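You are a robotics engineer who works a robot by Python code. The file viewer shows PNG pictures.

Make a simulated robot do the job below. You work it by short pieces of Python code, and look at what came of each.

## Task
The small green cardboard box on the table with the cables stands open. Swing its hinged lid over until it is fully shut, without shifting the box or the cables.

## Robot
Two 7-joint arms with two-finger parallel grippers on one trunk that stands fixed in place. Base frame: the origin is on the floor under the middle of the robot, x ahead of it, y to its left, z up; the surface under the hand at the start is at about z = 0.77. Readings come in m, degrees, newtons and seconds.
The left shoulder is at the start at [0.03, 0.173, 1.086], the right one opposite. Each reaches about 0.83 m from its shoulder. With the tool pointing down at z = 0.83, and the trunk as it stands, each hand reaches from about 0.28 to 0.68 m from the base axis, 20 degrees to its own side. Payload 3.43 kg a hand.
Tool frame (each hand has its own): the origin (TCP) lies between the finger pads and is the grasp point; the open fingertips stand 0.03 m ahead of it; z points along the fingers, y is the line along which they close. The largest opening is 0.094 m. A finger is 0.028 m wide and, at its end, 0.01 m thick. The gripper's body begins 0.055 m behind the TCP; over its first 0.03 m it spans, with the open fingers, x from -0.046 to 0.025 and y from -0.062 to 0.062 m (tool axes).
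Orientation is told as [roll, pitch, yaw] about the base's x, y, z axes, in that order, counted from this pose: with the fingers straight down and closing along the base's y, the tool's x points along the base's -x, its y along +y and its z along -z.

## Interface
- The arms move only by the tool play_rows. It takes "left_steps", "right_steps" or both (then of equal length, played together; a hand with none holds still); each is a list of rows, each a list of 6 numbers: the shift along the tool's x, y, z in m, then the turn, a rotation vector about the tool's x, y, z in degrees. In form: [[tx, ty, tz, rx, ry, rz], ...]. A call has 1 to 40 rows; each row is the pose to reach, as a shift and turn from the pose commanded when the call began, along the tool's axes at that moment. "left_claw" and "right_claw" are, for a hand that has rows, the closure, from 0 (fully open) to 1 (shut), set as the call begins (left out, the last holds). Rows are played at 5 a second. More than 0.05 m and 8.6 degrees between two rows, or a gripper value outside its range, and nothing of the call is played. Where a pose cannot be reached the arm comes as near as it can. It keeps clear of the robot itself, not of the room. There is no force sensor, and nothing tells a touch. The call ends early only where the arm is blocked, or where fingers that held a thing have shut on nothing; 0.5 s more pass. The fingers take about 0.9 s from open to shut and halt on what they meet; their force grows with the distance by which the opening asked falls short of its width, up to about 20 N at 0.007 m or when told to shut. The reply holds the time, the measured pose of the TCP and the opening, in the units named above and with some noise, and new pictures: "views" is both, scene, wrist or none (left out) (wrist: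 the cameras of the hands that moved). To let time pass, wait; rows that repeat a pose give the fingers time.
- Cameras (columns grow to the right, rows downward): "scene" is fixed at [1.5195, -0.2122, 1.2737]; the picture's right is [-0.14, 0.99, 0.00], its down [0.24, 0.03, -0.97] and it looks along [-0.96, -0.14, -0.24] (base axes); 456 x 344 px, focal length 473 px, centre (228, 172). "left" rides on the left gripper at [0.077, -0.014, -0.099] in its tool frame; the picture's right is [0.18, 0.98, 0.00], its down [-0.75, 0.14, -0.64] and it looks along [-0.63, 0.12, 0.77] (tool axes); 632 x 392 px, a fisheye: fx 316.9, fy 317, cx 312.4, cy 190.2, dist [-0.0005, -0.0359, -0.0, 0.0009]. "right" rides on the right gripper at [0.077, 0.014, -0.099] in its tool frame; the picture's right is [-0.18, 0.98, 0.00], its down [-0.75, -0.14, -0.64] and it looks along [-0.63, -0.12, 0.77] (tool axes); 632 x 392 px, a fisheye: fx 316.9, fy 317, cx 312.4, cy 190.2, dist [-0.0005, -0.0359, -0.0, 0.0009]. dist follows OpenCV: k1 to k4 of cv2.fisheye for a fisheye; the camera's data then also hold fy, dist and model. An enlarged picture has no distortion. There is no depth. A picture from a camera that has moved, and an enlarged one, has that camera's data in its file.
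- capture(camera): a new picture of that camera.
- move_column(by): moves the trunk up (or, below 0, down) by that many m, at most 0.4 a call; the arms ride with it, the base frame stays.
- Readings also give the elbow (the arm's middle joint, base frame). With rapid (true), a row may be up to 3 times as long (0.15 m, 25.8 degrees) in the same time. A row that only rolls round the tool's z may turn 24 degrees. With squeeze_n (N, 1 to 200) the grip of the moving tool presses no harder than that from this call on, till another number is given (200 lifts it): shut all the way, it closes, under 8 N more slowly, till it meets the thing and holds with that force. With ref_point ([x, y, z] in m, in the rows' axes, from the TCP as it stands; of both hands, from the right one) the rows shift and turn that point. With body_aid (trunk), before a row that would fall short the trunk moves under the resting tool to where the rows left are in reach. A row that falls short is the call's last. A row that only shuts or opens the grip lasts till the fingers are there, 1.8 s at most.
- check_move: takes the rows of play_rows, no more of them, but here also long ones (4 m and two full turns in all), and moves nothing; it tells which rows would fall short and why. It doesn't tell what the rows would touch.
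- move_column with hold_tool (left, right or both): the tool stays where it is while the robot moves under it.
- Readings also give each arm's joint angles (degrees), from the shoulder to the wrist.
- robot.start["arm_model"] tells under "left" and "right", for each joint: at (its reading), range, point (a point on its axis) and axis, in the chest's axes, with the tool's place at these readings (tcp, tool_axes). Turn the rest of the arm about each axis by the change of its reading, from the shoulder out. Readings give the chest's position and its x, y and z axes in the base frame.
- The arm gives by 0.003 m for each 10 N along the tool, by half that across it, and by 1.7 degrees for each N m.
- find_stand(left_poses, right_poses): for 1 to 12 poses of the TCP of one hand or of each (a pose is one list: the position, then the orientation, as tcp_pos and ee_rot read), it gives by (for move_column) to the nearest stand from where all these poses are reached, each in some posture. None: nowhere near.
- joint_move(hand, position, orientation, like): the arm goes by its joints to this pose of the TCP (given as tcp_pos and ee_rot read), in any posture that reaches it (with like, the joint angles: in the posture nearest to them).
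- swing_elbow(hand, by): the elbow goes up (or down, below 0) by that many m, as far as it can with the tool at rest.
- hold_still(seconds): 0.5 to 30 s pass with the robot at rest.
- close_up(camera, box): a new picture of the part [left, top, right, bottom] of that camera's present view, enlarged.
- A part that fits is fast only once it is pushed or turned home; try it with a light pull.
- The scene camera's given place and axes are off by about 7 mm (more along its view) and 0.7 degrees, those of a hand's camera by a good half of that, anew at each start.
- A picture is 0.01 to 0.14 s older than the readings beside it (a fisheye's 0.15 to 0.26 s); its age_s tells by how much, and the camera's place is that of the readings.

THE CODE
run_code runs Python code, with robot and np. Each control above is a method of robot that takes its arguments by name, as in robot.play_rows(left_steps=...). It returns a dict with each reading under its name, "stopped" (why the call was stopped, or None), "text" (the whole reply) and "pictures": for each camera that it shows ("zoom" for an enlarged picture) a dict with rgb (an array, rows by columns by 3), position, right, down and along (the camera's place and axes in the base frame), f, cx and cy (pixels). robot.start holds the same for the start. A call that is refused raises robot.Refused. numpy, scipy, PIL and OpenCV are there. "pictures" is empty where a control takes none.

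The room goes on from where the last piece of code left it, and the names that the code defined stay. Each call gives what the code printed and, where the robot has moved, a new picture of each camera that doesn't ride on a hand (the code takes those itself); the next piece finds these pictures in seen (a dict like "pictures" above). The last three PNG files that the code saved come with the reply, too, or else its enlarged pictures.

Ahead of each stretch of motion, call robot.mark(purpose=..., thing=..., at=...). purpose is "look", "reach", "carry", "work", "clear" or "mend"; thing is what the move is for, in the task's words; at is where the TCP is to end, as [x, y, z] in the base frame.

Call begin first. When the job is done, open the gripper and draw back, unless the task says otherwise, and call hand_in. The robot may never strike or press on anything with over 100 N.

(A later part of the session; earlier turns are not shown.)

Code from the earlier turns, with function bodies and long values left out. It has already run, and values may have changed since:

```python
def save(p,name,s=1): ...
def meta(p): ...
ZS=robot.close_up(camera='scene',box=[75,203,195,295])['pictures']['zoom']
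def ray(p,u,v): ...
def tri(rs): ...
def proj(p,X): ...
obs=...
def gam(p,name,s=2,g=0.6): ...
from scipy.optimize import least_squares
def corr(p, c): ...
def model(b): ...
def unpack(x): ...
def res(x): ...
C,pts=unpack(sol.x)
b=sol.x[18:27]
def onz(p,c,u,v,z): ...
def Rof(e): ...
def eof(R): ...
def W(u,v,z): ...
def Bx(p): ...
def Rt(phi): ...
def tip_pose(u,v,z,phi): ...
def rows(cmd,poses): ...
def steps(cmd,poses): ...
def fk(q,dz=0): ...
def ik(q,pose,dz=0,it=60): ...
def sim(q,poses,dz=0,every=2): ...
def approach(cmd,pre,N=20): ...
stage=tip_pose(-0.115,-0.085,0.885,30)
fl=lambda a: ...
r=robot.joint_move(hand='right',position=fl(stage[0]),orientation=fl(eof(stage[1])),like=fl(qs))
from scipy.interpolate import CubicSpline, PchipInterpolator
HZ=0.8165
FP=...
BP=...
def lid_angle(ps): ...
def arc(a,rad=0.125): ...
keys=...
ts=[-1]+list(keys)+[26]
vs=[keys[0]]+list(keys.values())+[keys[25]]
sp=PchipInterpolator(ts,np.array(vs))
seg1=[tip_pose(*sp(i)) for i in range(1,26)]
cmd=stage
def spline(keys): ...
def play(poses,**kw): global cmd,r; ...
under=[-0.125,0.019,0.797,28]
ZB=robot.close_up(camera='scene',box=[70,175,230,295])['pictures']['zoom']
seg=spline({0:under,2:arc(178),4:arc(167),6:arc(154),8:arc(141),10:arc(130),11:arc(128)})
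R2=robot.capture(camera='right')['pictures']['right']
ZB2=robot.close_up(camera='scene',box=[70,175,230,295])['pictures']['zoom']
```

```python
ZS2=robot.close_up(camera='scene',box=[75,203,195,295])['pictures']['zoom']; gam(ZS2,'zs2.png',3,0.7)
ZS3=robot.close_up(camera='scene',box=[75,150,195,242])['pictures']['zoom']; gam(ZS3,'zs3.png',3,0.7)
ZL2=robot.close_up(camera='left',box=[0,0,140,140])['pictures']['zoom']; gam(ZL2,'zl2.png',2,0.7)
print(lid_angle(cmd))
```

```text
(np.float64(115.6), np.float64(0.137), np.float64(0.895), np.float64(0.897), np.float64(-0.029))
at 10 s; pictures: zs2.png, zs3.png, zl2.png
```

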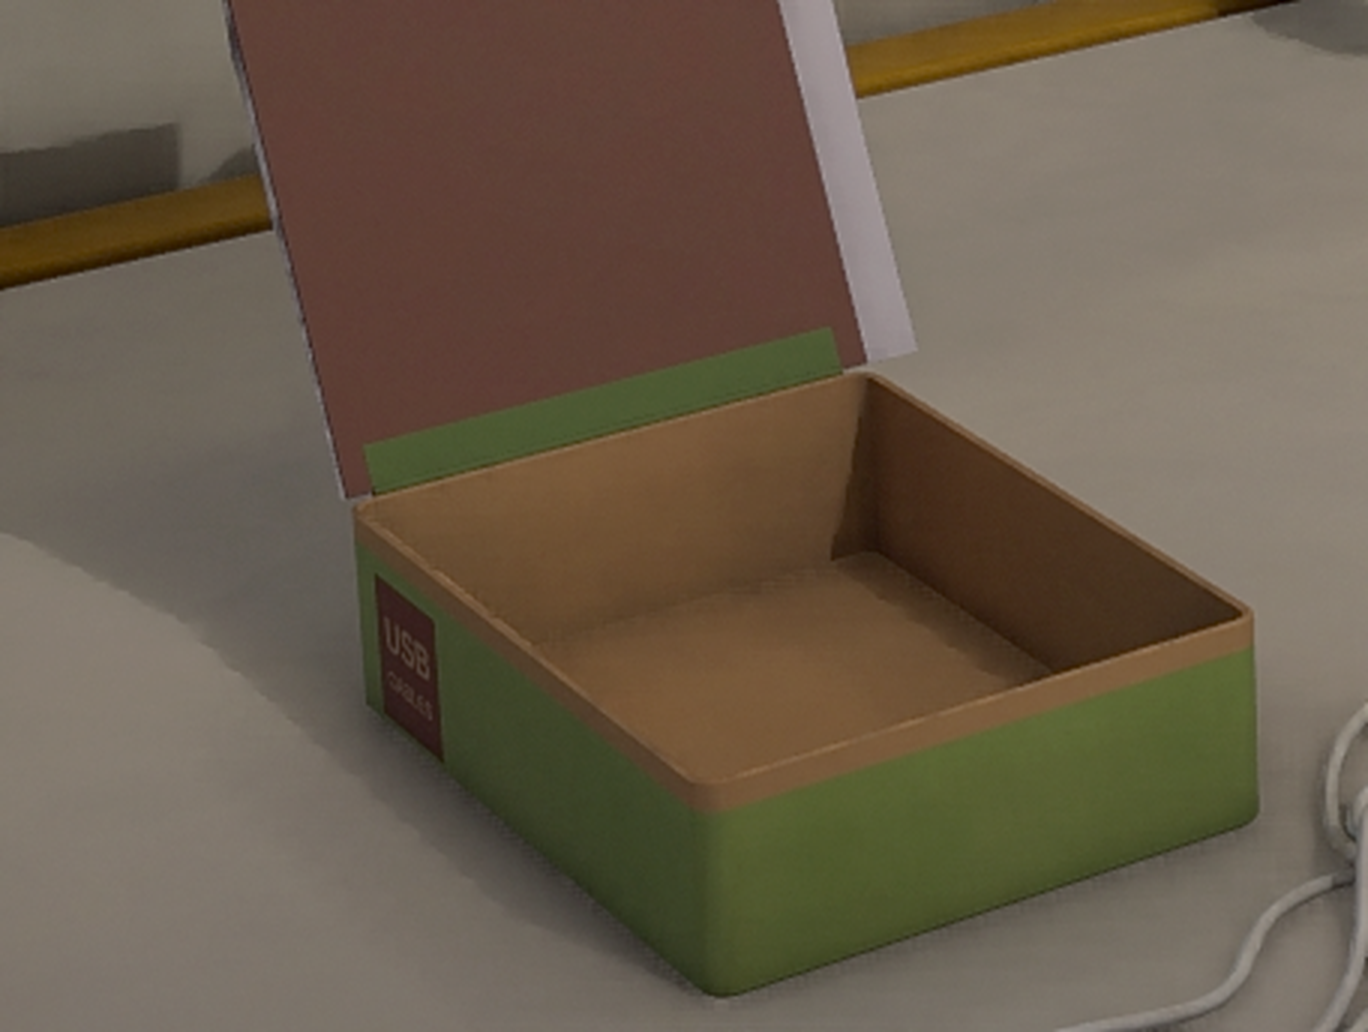

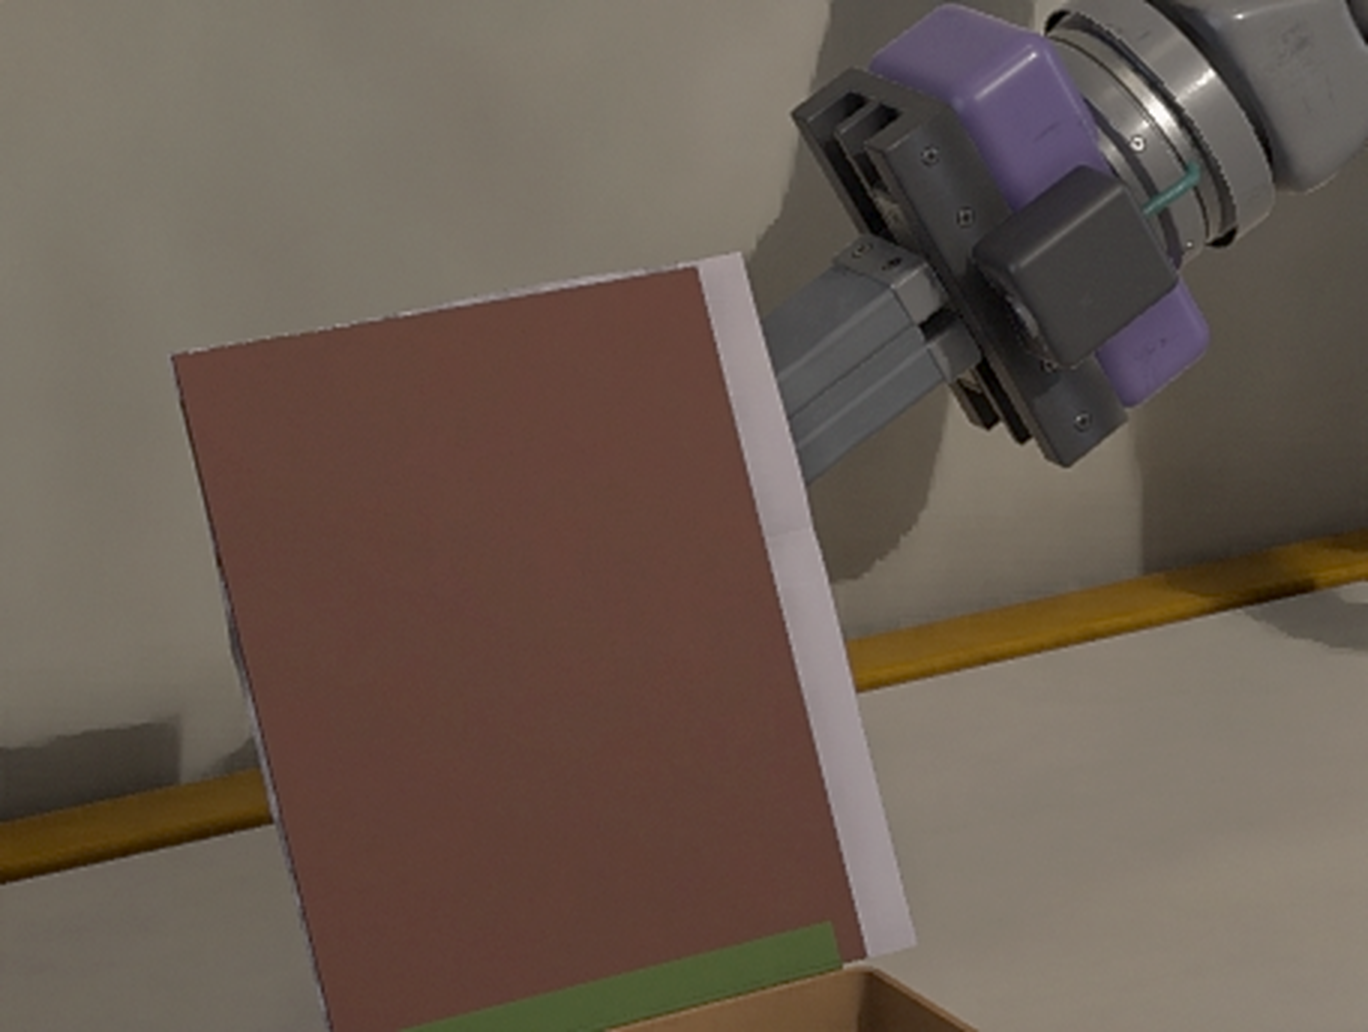

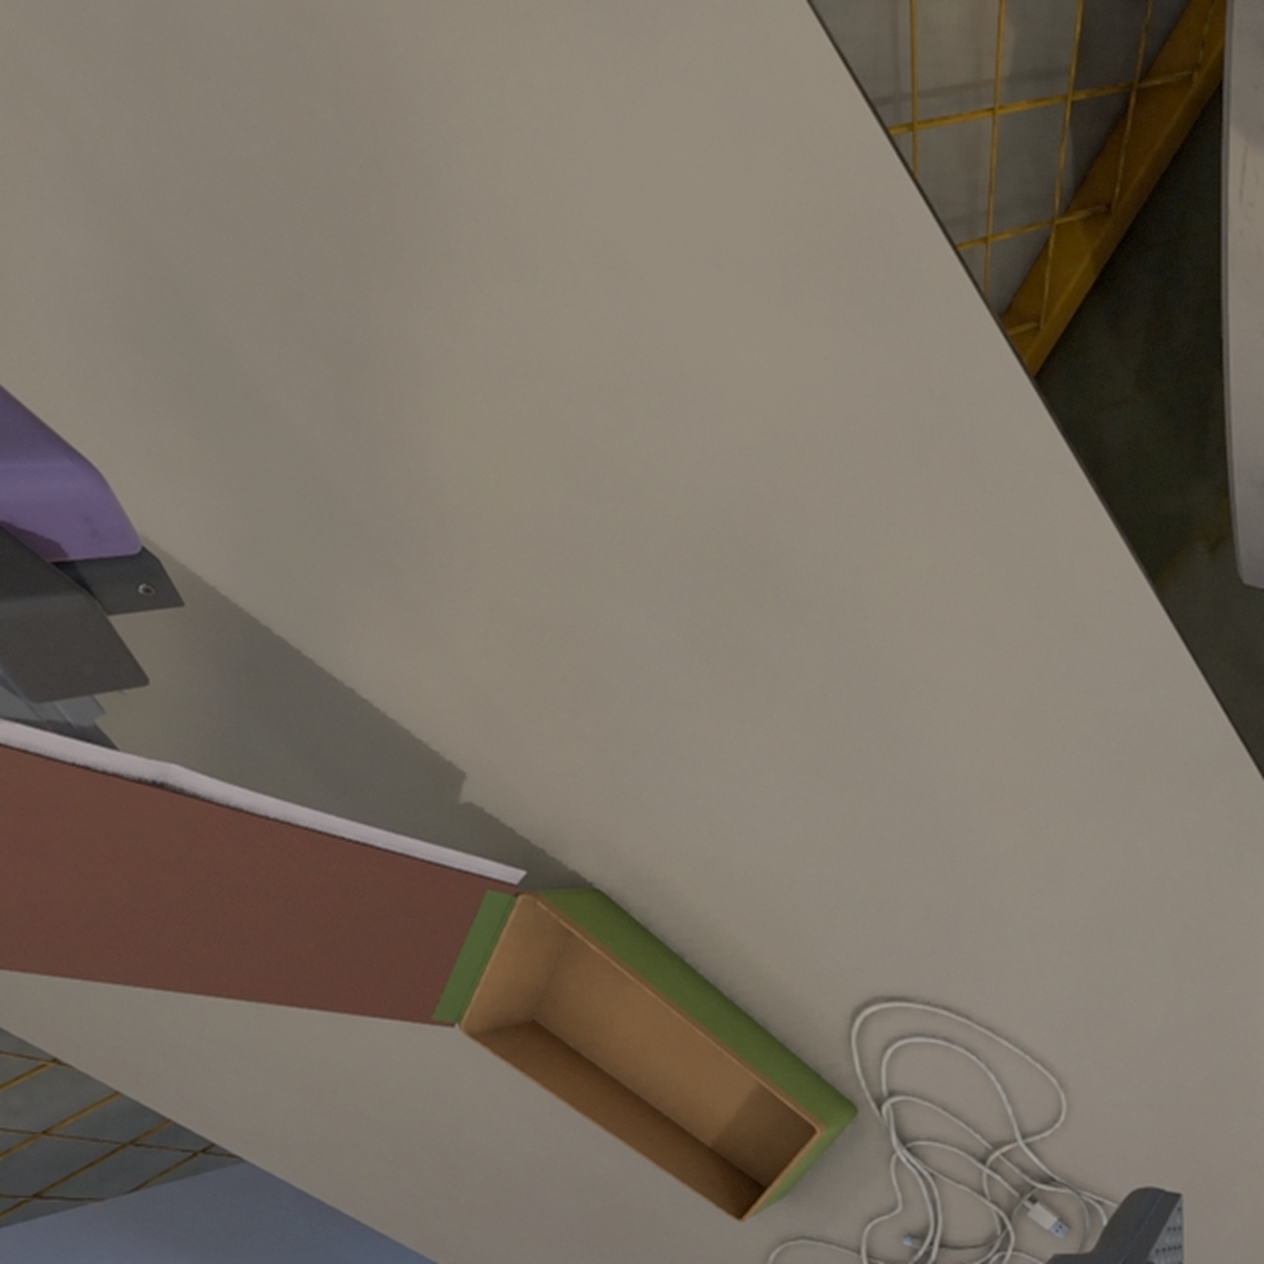

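```python
new={'A':(873,372),'B':(353,507),'C':(705,790),'D':(1252,611)}
def rs(x):
    bb=b.copy();bb[0]+=x[0];bb[1]+=x[1];bb[3]+=x[2];bb[7]=x[3];m=model(bb);o=[]
    for k in new:
        d=(np.array(proj(corr(ZS,C['S']),m[k]))-np.array(proj(corr(ZS,C['S']),pts[k])))*3
        o+=list(d-(np.array(new[k])-obs[k]['S']))
    for k,uv in dict(E=(697,267),F=(173,356)).items(): o+=list(0.2*(np.array(proj(corr(ZS3,C['S']),m[k]))*3-uv))
    return o
s=least_squares(rs,[0,0,0,2.0]);print(s.x[:2].round(4),np.degrees(s.x[2:]).round(2),s.fun.round(1))
print('A now',Bx(pts['A']+np.r_[s.x[:2],0]).round(4))
def pol(a,rad,v=0.021,phi=28): a=np.radians(a);return [rad*np.cos(a),v,HZ+rad*np.sin(a),phi]
cur=arc(128);print(np.degrees(np.arctan2(cur[2]-HZ,cur[0])),np.hypot(cur[2]-HZ,cur[0]))
seg=spline({0:cur,2:pol(126,0.1148),4:pol(116,0.1115),6:pol(105,0.1085),8:pol(95,0.106),10:pol(85,0.1035),12:pol(77,0.1015),13:pol(75.5,0.101)})
for ps in seg:
    o=[]
    for f in([-0.014,-0.015,-0.01],[-0.014,0.01,0.03]):
        q=Bx(ps[0]+ps[1]@f);o.append(round(float(np.hypot(q[0]+0.002,q[2]-HZ)),4))
    print(*lid_angle(ps),o)
print(robot.check_move(right_steps=rows(cmd,seg))['text'])
```

```text
[ 0.0002 -0.0035] [  0.94 115.13] [-0.7 -0.4  0.1  0.6 -1.1 -0.6  1.6  0.1 -0.   0.8  1.1  0.8]
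A now [-0.0023  0.0027  0.8163]
131.3317212128688 0.1165288394672388
114.1 0.137 0.897 0.899 -0.029 [0.1345, 0.0992]
111.1 0.138 0.901 0.902 -0.029 [0.1351, 0.0986]
107.3 0.139 0.904 0.906 -0.029 [0.1357, 0.0978]
102.9 0.139 0.908 0.91 -0.029 [0.1363, 0.0971]
98.5 0.14 0.911 0.913 -0.029 [0.1369, 0.0969]
94.1 0.14 0.912 0.914 -0.029 [0.1374, 0.0967]
90.2 0.14 0.913 0.915 -0.029 [0.1374, 0.0966]
84.8 0.097 0.913 0.915 -0.029 [0.1378, 0.097]
79.2 0.097 0.912 0.914 -0.029 [0.1377, 0.0973]
73.9 0.097 0.911 0.913 -0.029 [0.1374, 0.0975]
69.0 0.097 0.909 0.911 -0.029 [0.137, 0.0979]
65.4 0.097 0.907 0.909 -0.029 [0.1366, 0.0981]
63.8 0.097 0.905 0.907 -0.029 [0.1362, 0.0981]
every row is in reach
at 10 s; pictures: scene
```

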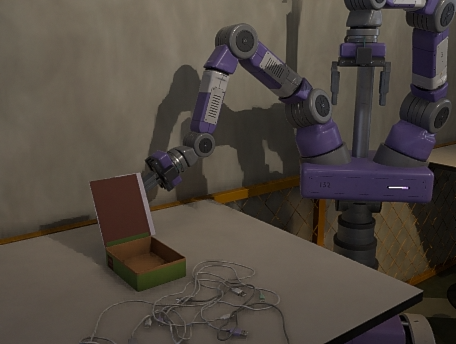

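```python
cur2=pol(75.5,0.0958)
seg=spline({0:cur,2:pol(126,0.1142),4:pol(116,0.1095),6:pol(105,0.105),8:pol(95,0.102),10:pol(85,0.0988),12:pol(77,0.0963),13:cur2})
robot.mark(purpose='work',thing='hinged lid of the green cardboard box',at=fl(seg[-1][0]))
play(seg)
R2=robot.capture(camera='right')['pictures']['right'];gam(R2,'r2.png',2,0.7)
ZS4=robot.close_up(camera='scene',box=[75,203,195,295])['pictures']['zoom']; gam(ZS4,'zs4.png',3,0.7)
```

```text
stopped None t 12.5 err [0.0002 0.0005 0.0002] rot [-62.0, 0.2, 44.3] tip [0.0244 0.0208 0.9094] gap 0.0 q [23.4, 34.5, -16.8, 114.7, 15.7, -43.8, -103.5] elbow [-0.027 -0.314  1.288]
at 13 s; pictures: scene, r2.png, zs4.png
```

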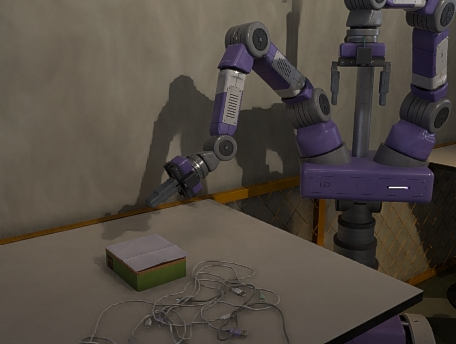

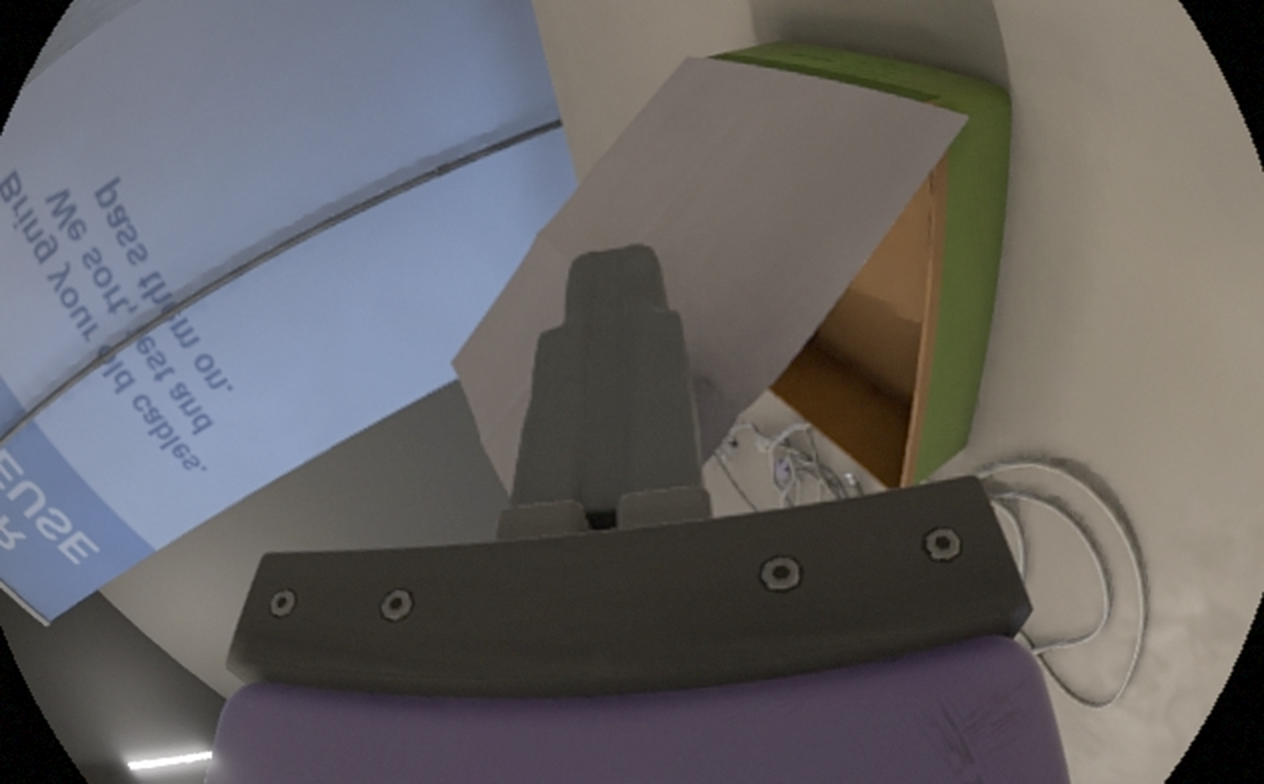

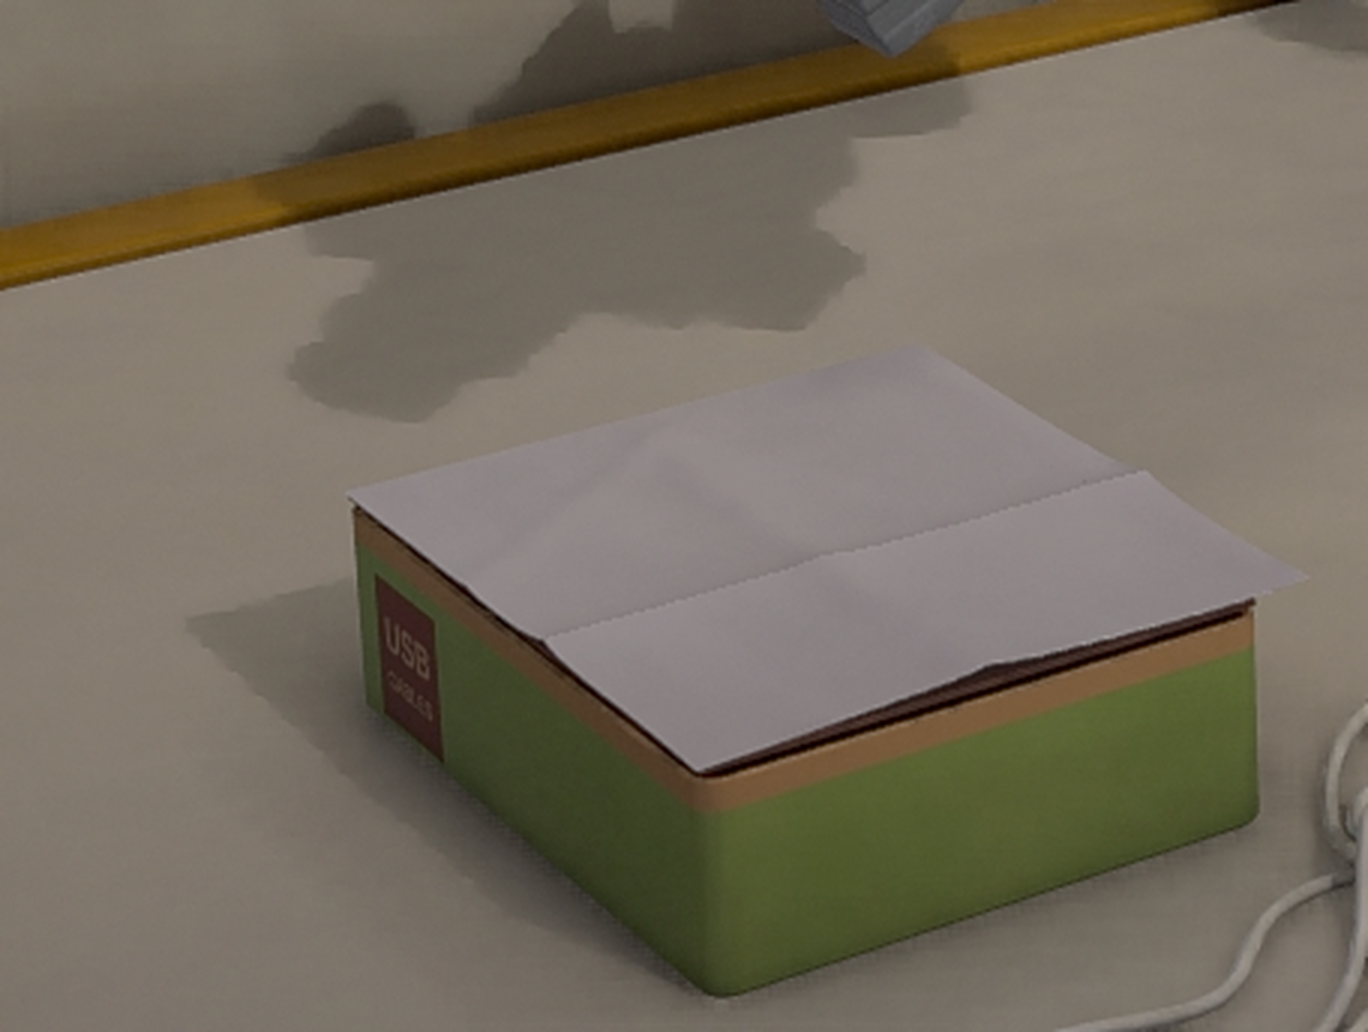

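```python
Y1=robot.close_up(camera='scene',box=[100,238,150,276])['pictures']['zoom']; gam(Y1,'y1.png',3,0.55)
Y2=robot.close_up(camera='scene',box=[132,240,192,285])['pictures']['zoom']; gam(Y2,'y2.png',3,0.55)
rr=robot.close_up(camera='right',box=[310,15,550,255]);print(rr.get('time'));Y3=rr['pictures']['zoom']; gam(Y3,'y3.png',2,0.7)
```

```text
None
at 13 s; pictures: y1.png, y2.png, y3.png
```

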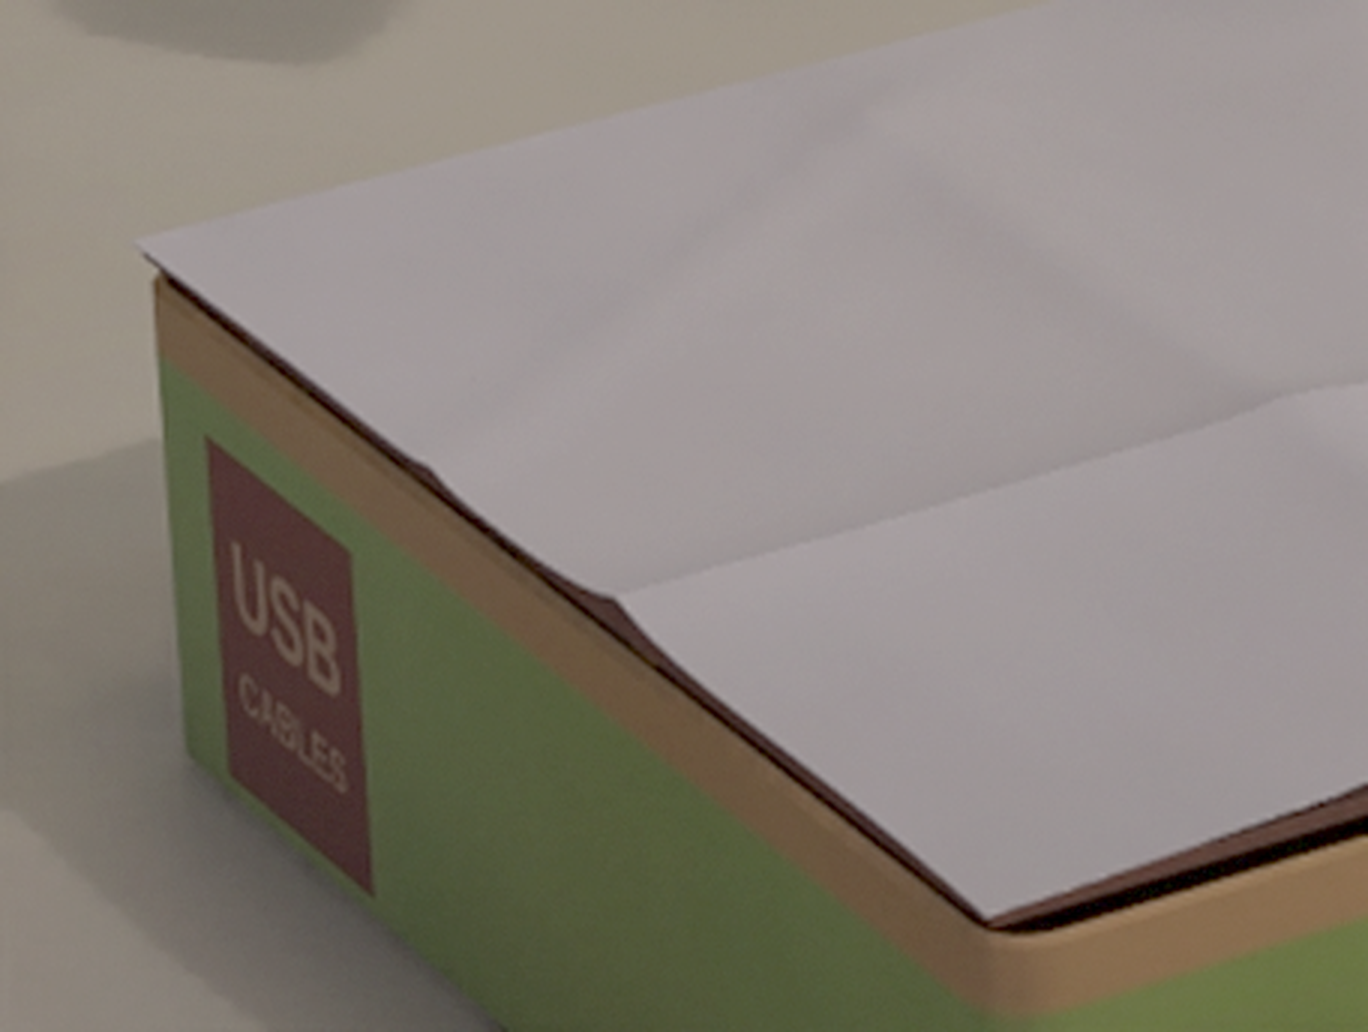

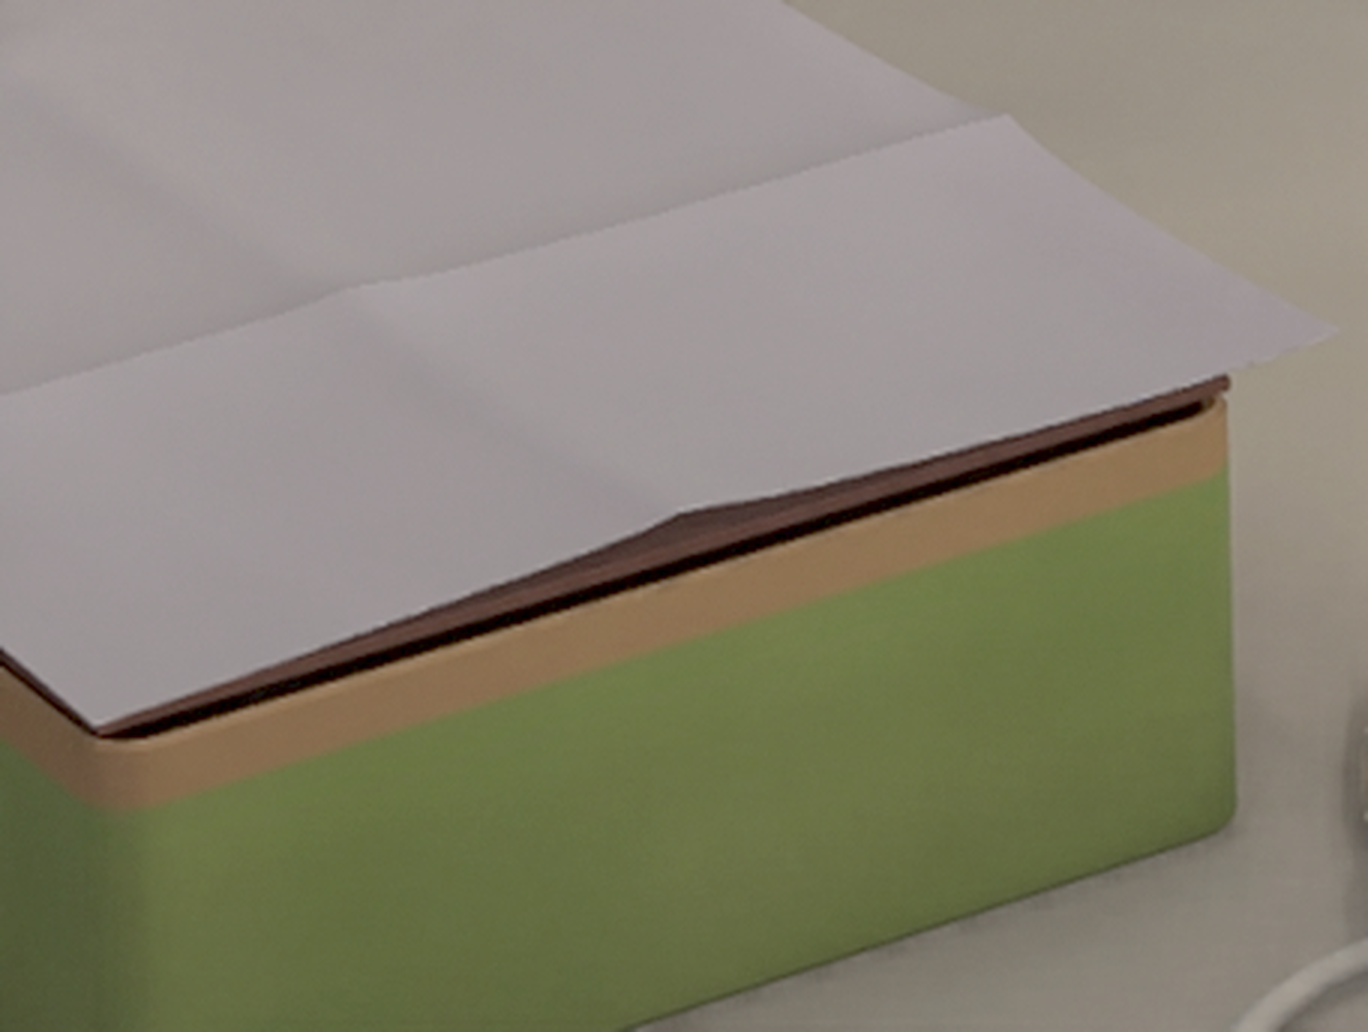

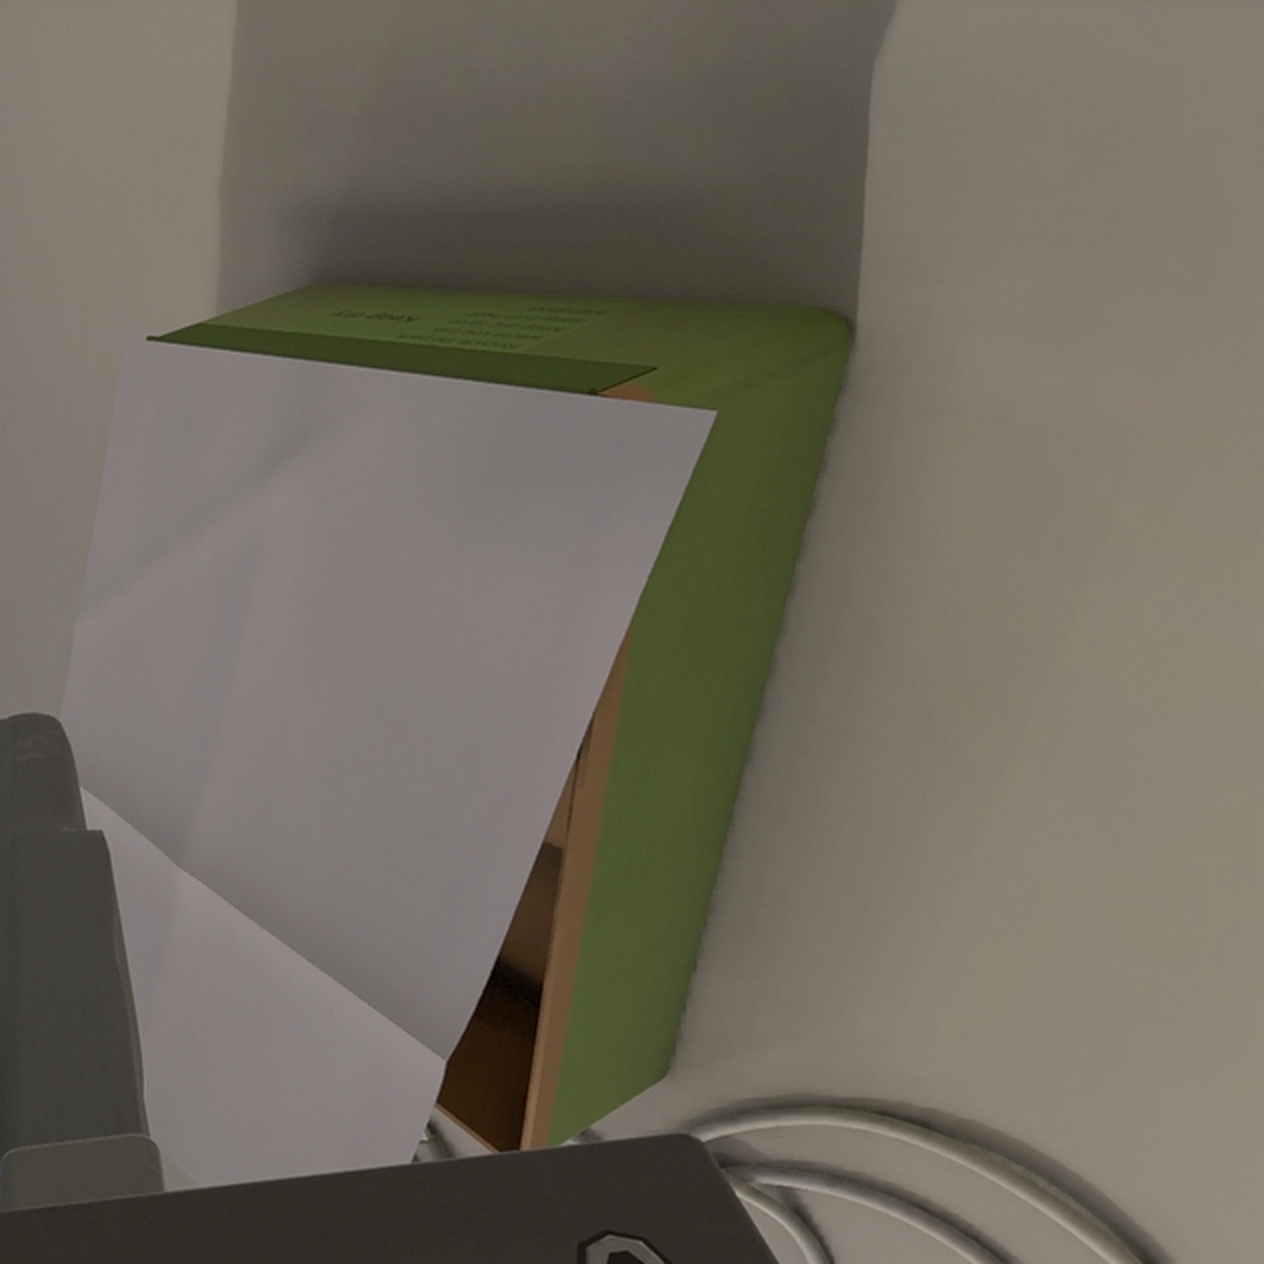

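```python
end=[0.02,-0.075,1.01,28]
seg=[tip_pose(*(np.array(cur2)+(np.array(end)-cur2)*(0.5-0.5*np.cos(np.pi*i/8)))) for i in range(1,9)]
t=robot.check_move(right_steps=rows(cmd,seg))['text'];print(t)
sim(np.array(r['right_joint angles']),seg,0,4)
if 'every row' in t:
    robot.mark(purpose='clear',thing='hinged lid of the green cardboard box',at=fl(seg[-1][0]))
    play(seg,right_claw=0)
    R2=robot.capture(camera='right')['pictures']['right'];gam(R2,'r2.png',2,0.7)
    ZS5=robot.close_up(camera='scene',box=[75,203,195,295])['pictures']['zoom']; gam(ZS5,'zs5.png',3,0.7)
    ZL3=robot.close_up(camera='left',box=[0,0,140,140])['pictures']['zoom']; gam(ZL3,'zl3.png',2,0.7)
```

```text
every row is in reach
4 [  18.   22.  -18.  127.   19.  -45. -108.] 0.0 elbow [-0.047 -0.361  1.333]
8 [  13.    9.  -18.  137.   28.  -44. -117.] 0.0001 elbow [-0.079 -0.418  1.369]
stopped None t 15.0 err [ 0.0004 -0.0007 -0.0014] rot [-61.9, 0.2, 44.4] tip [ 0.0198 -0.0743  1.0086] gap 0.0941 q [11.8, 9.4, -19.4, 136.5, 27.1, -43.9, -116.9] elbow [-0.075 -0.414  1.372]
at 15 s; pictures: scene, r2.png, zs5.png, zl3.png
```

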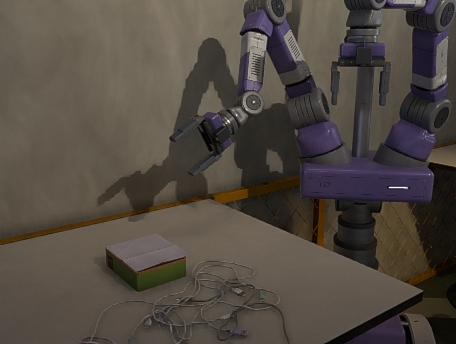

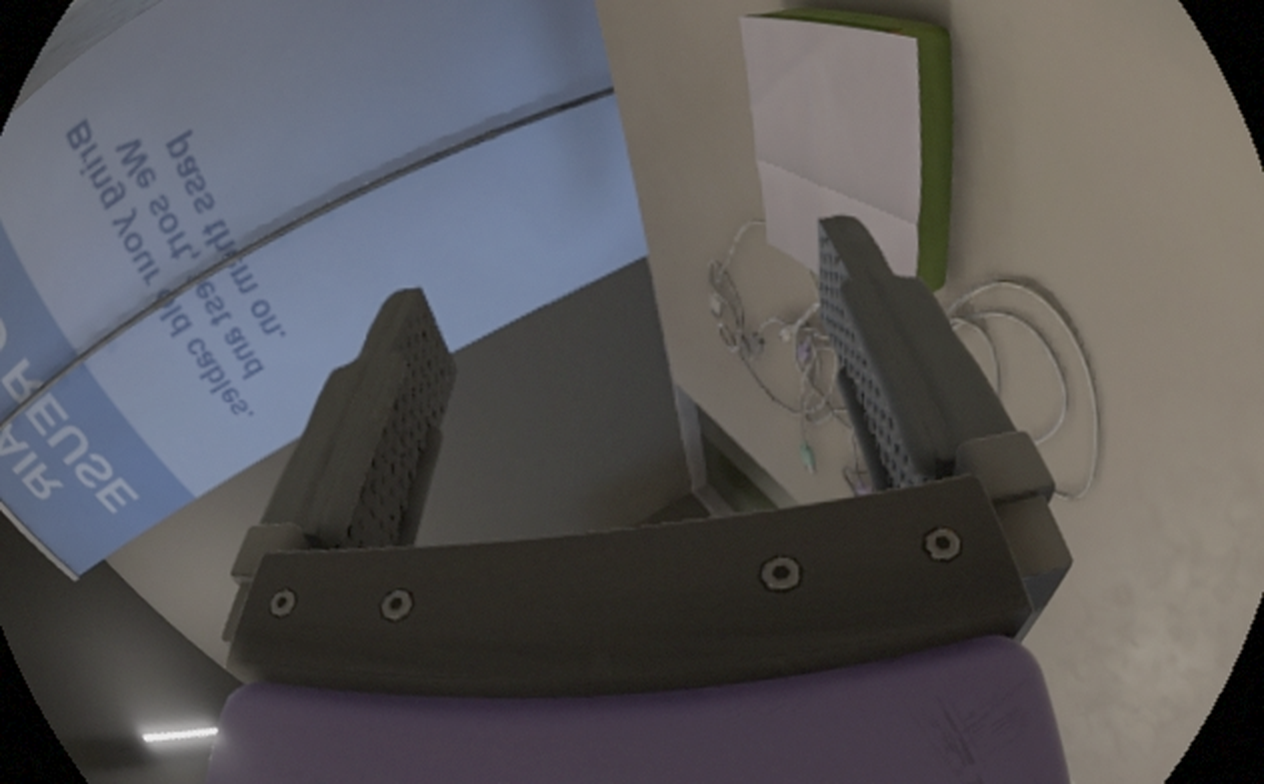

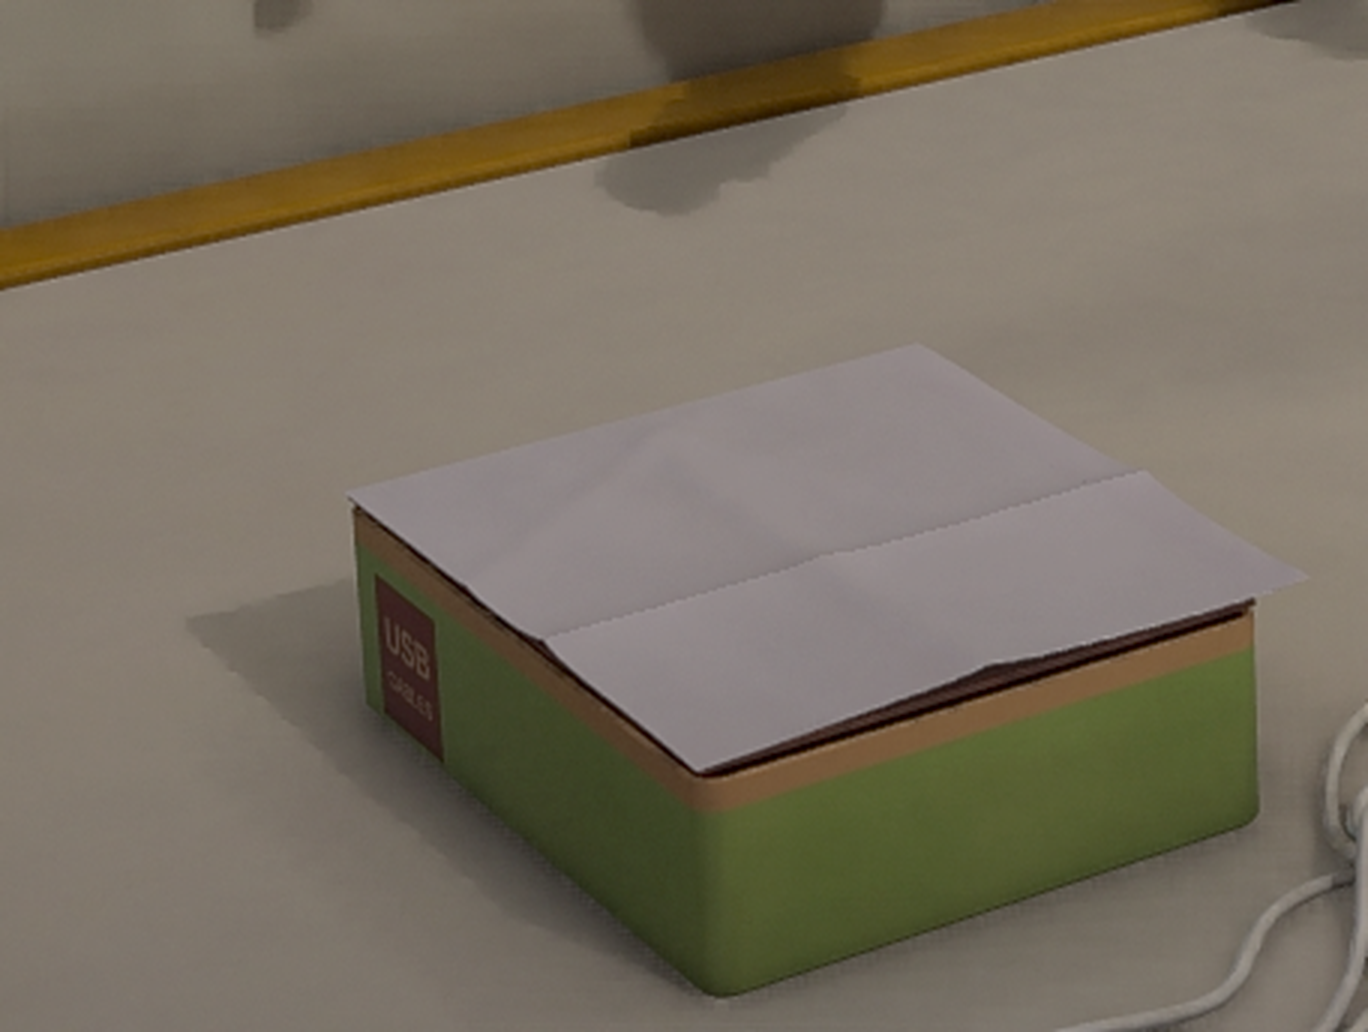

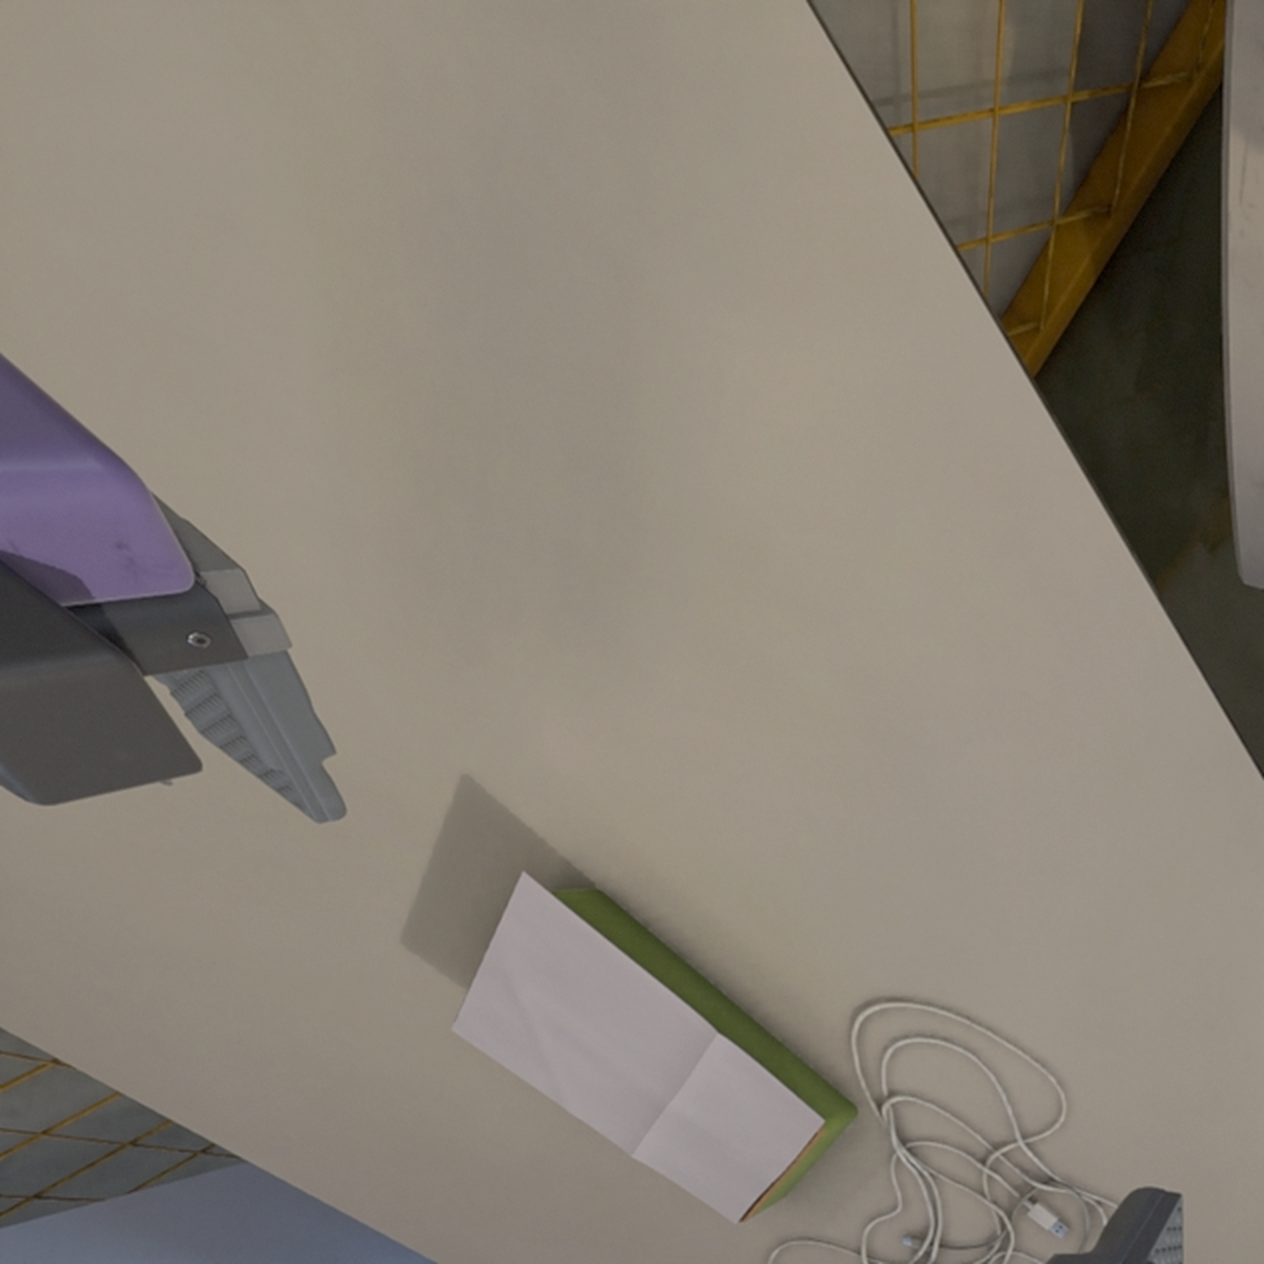

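Request:
hand_in()

```text
Handed in.
```

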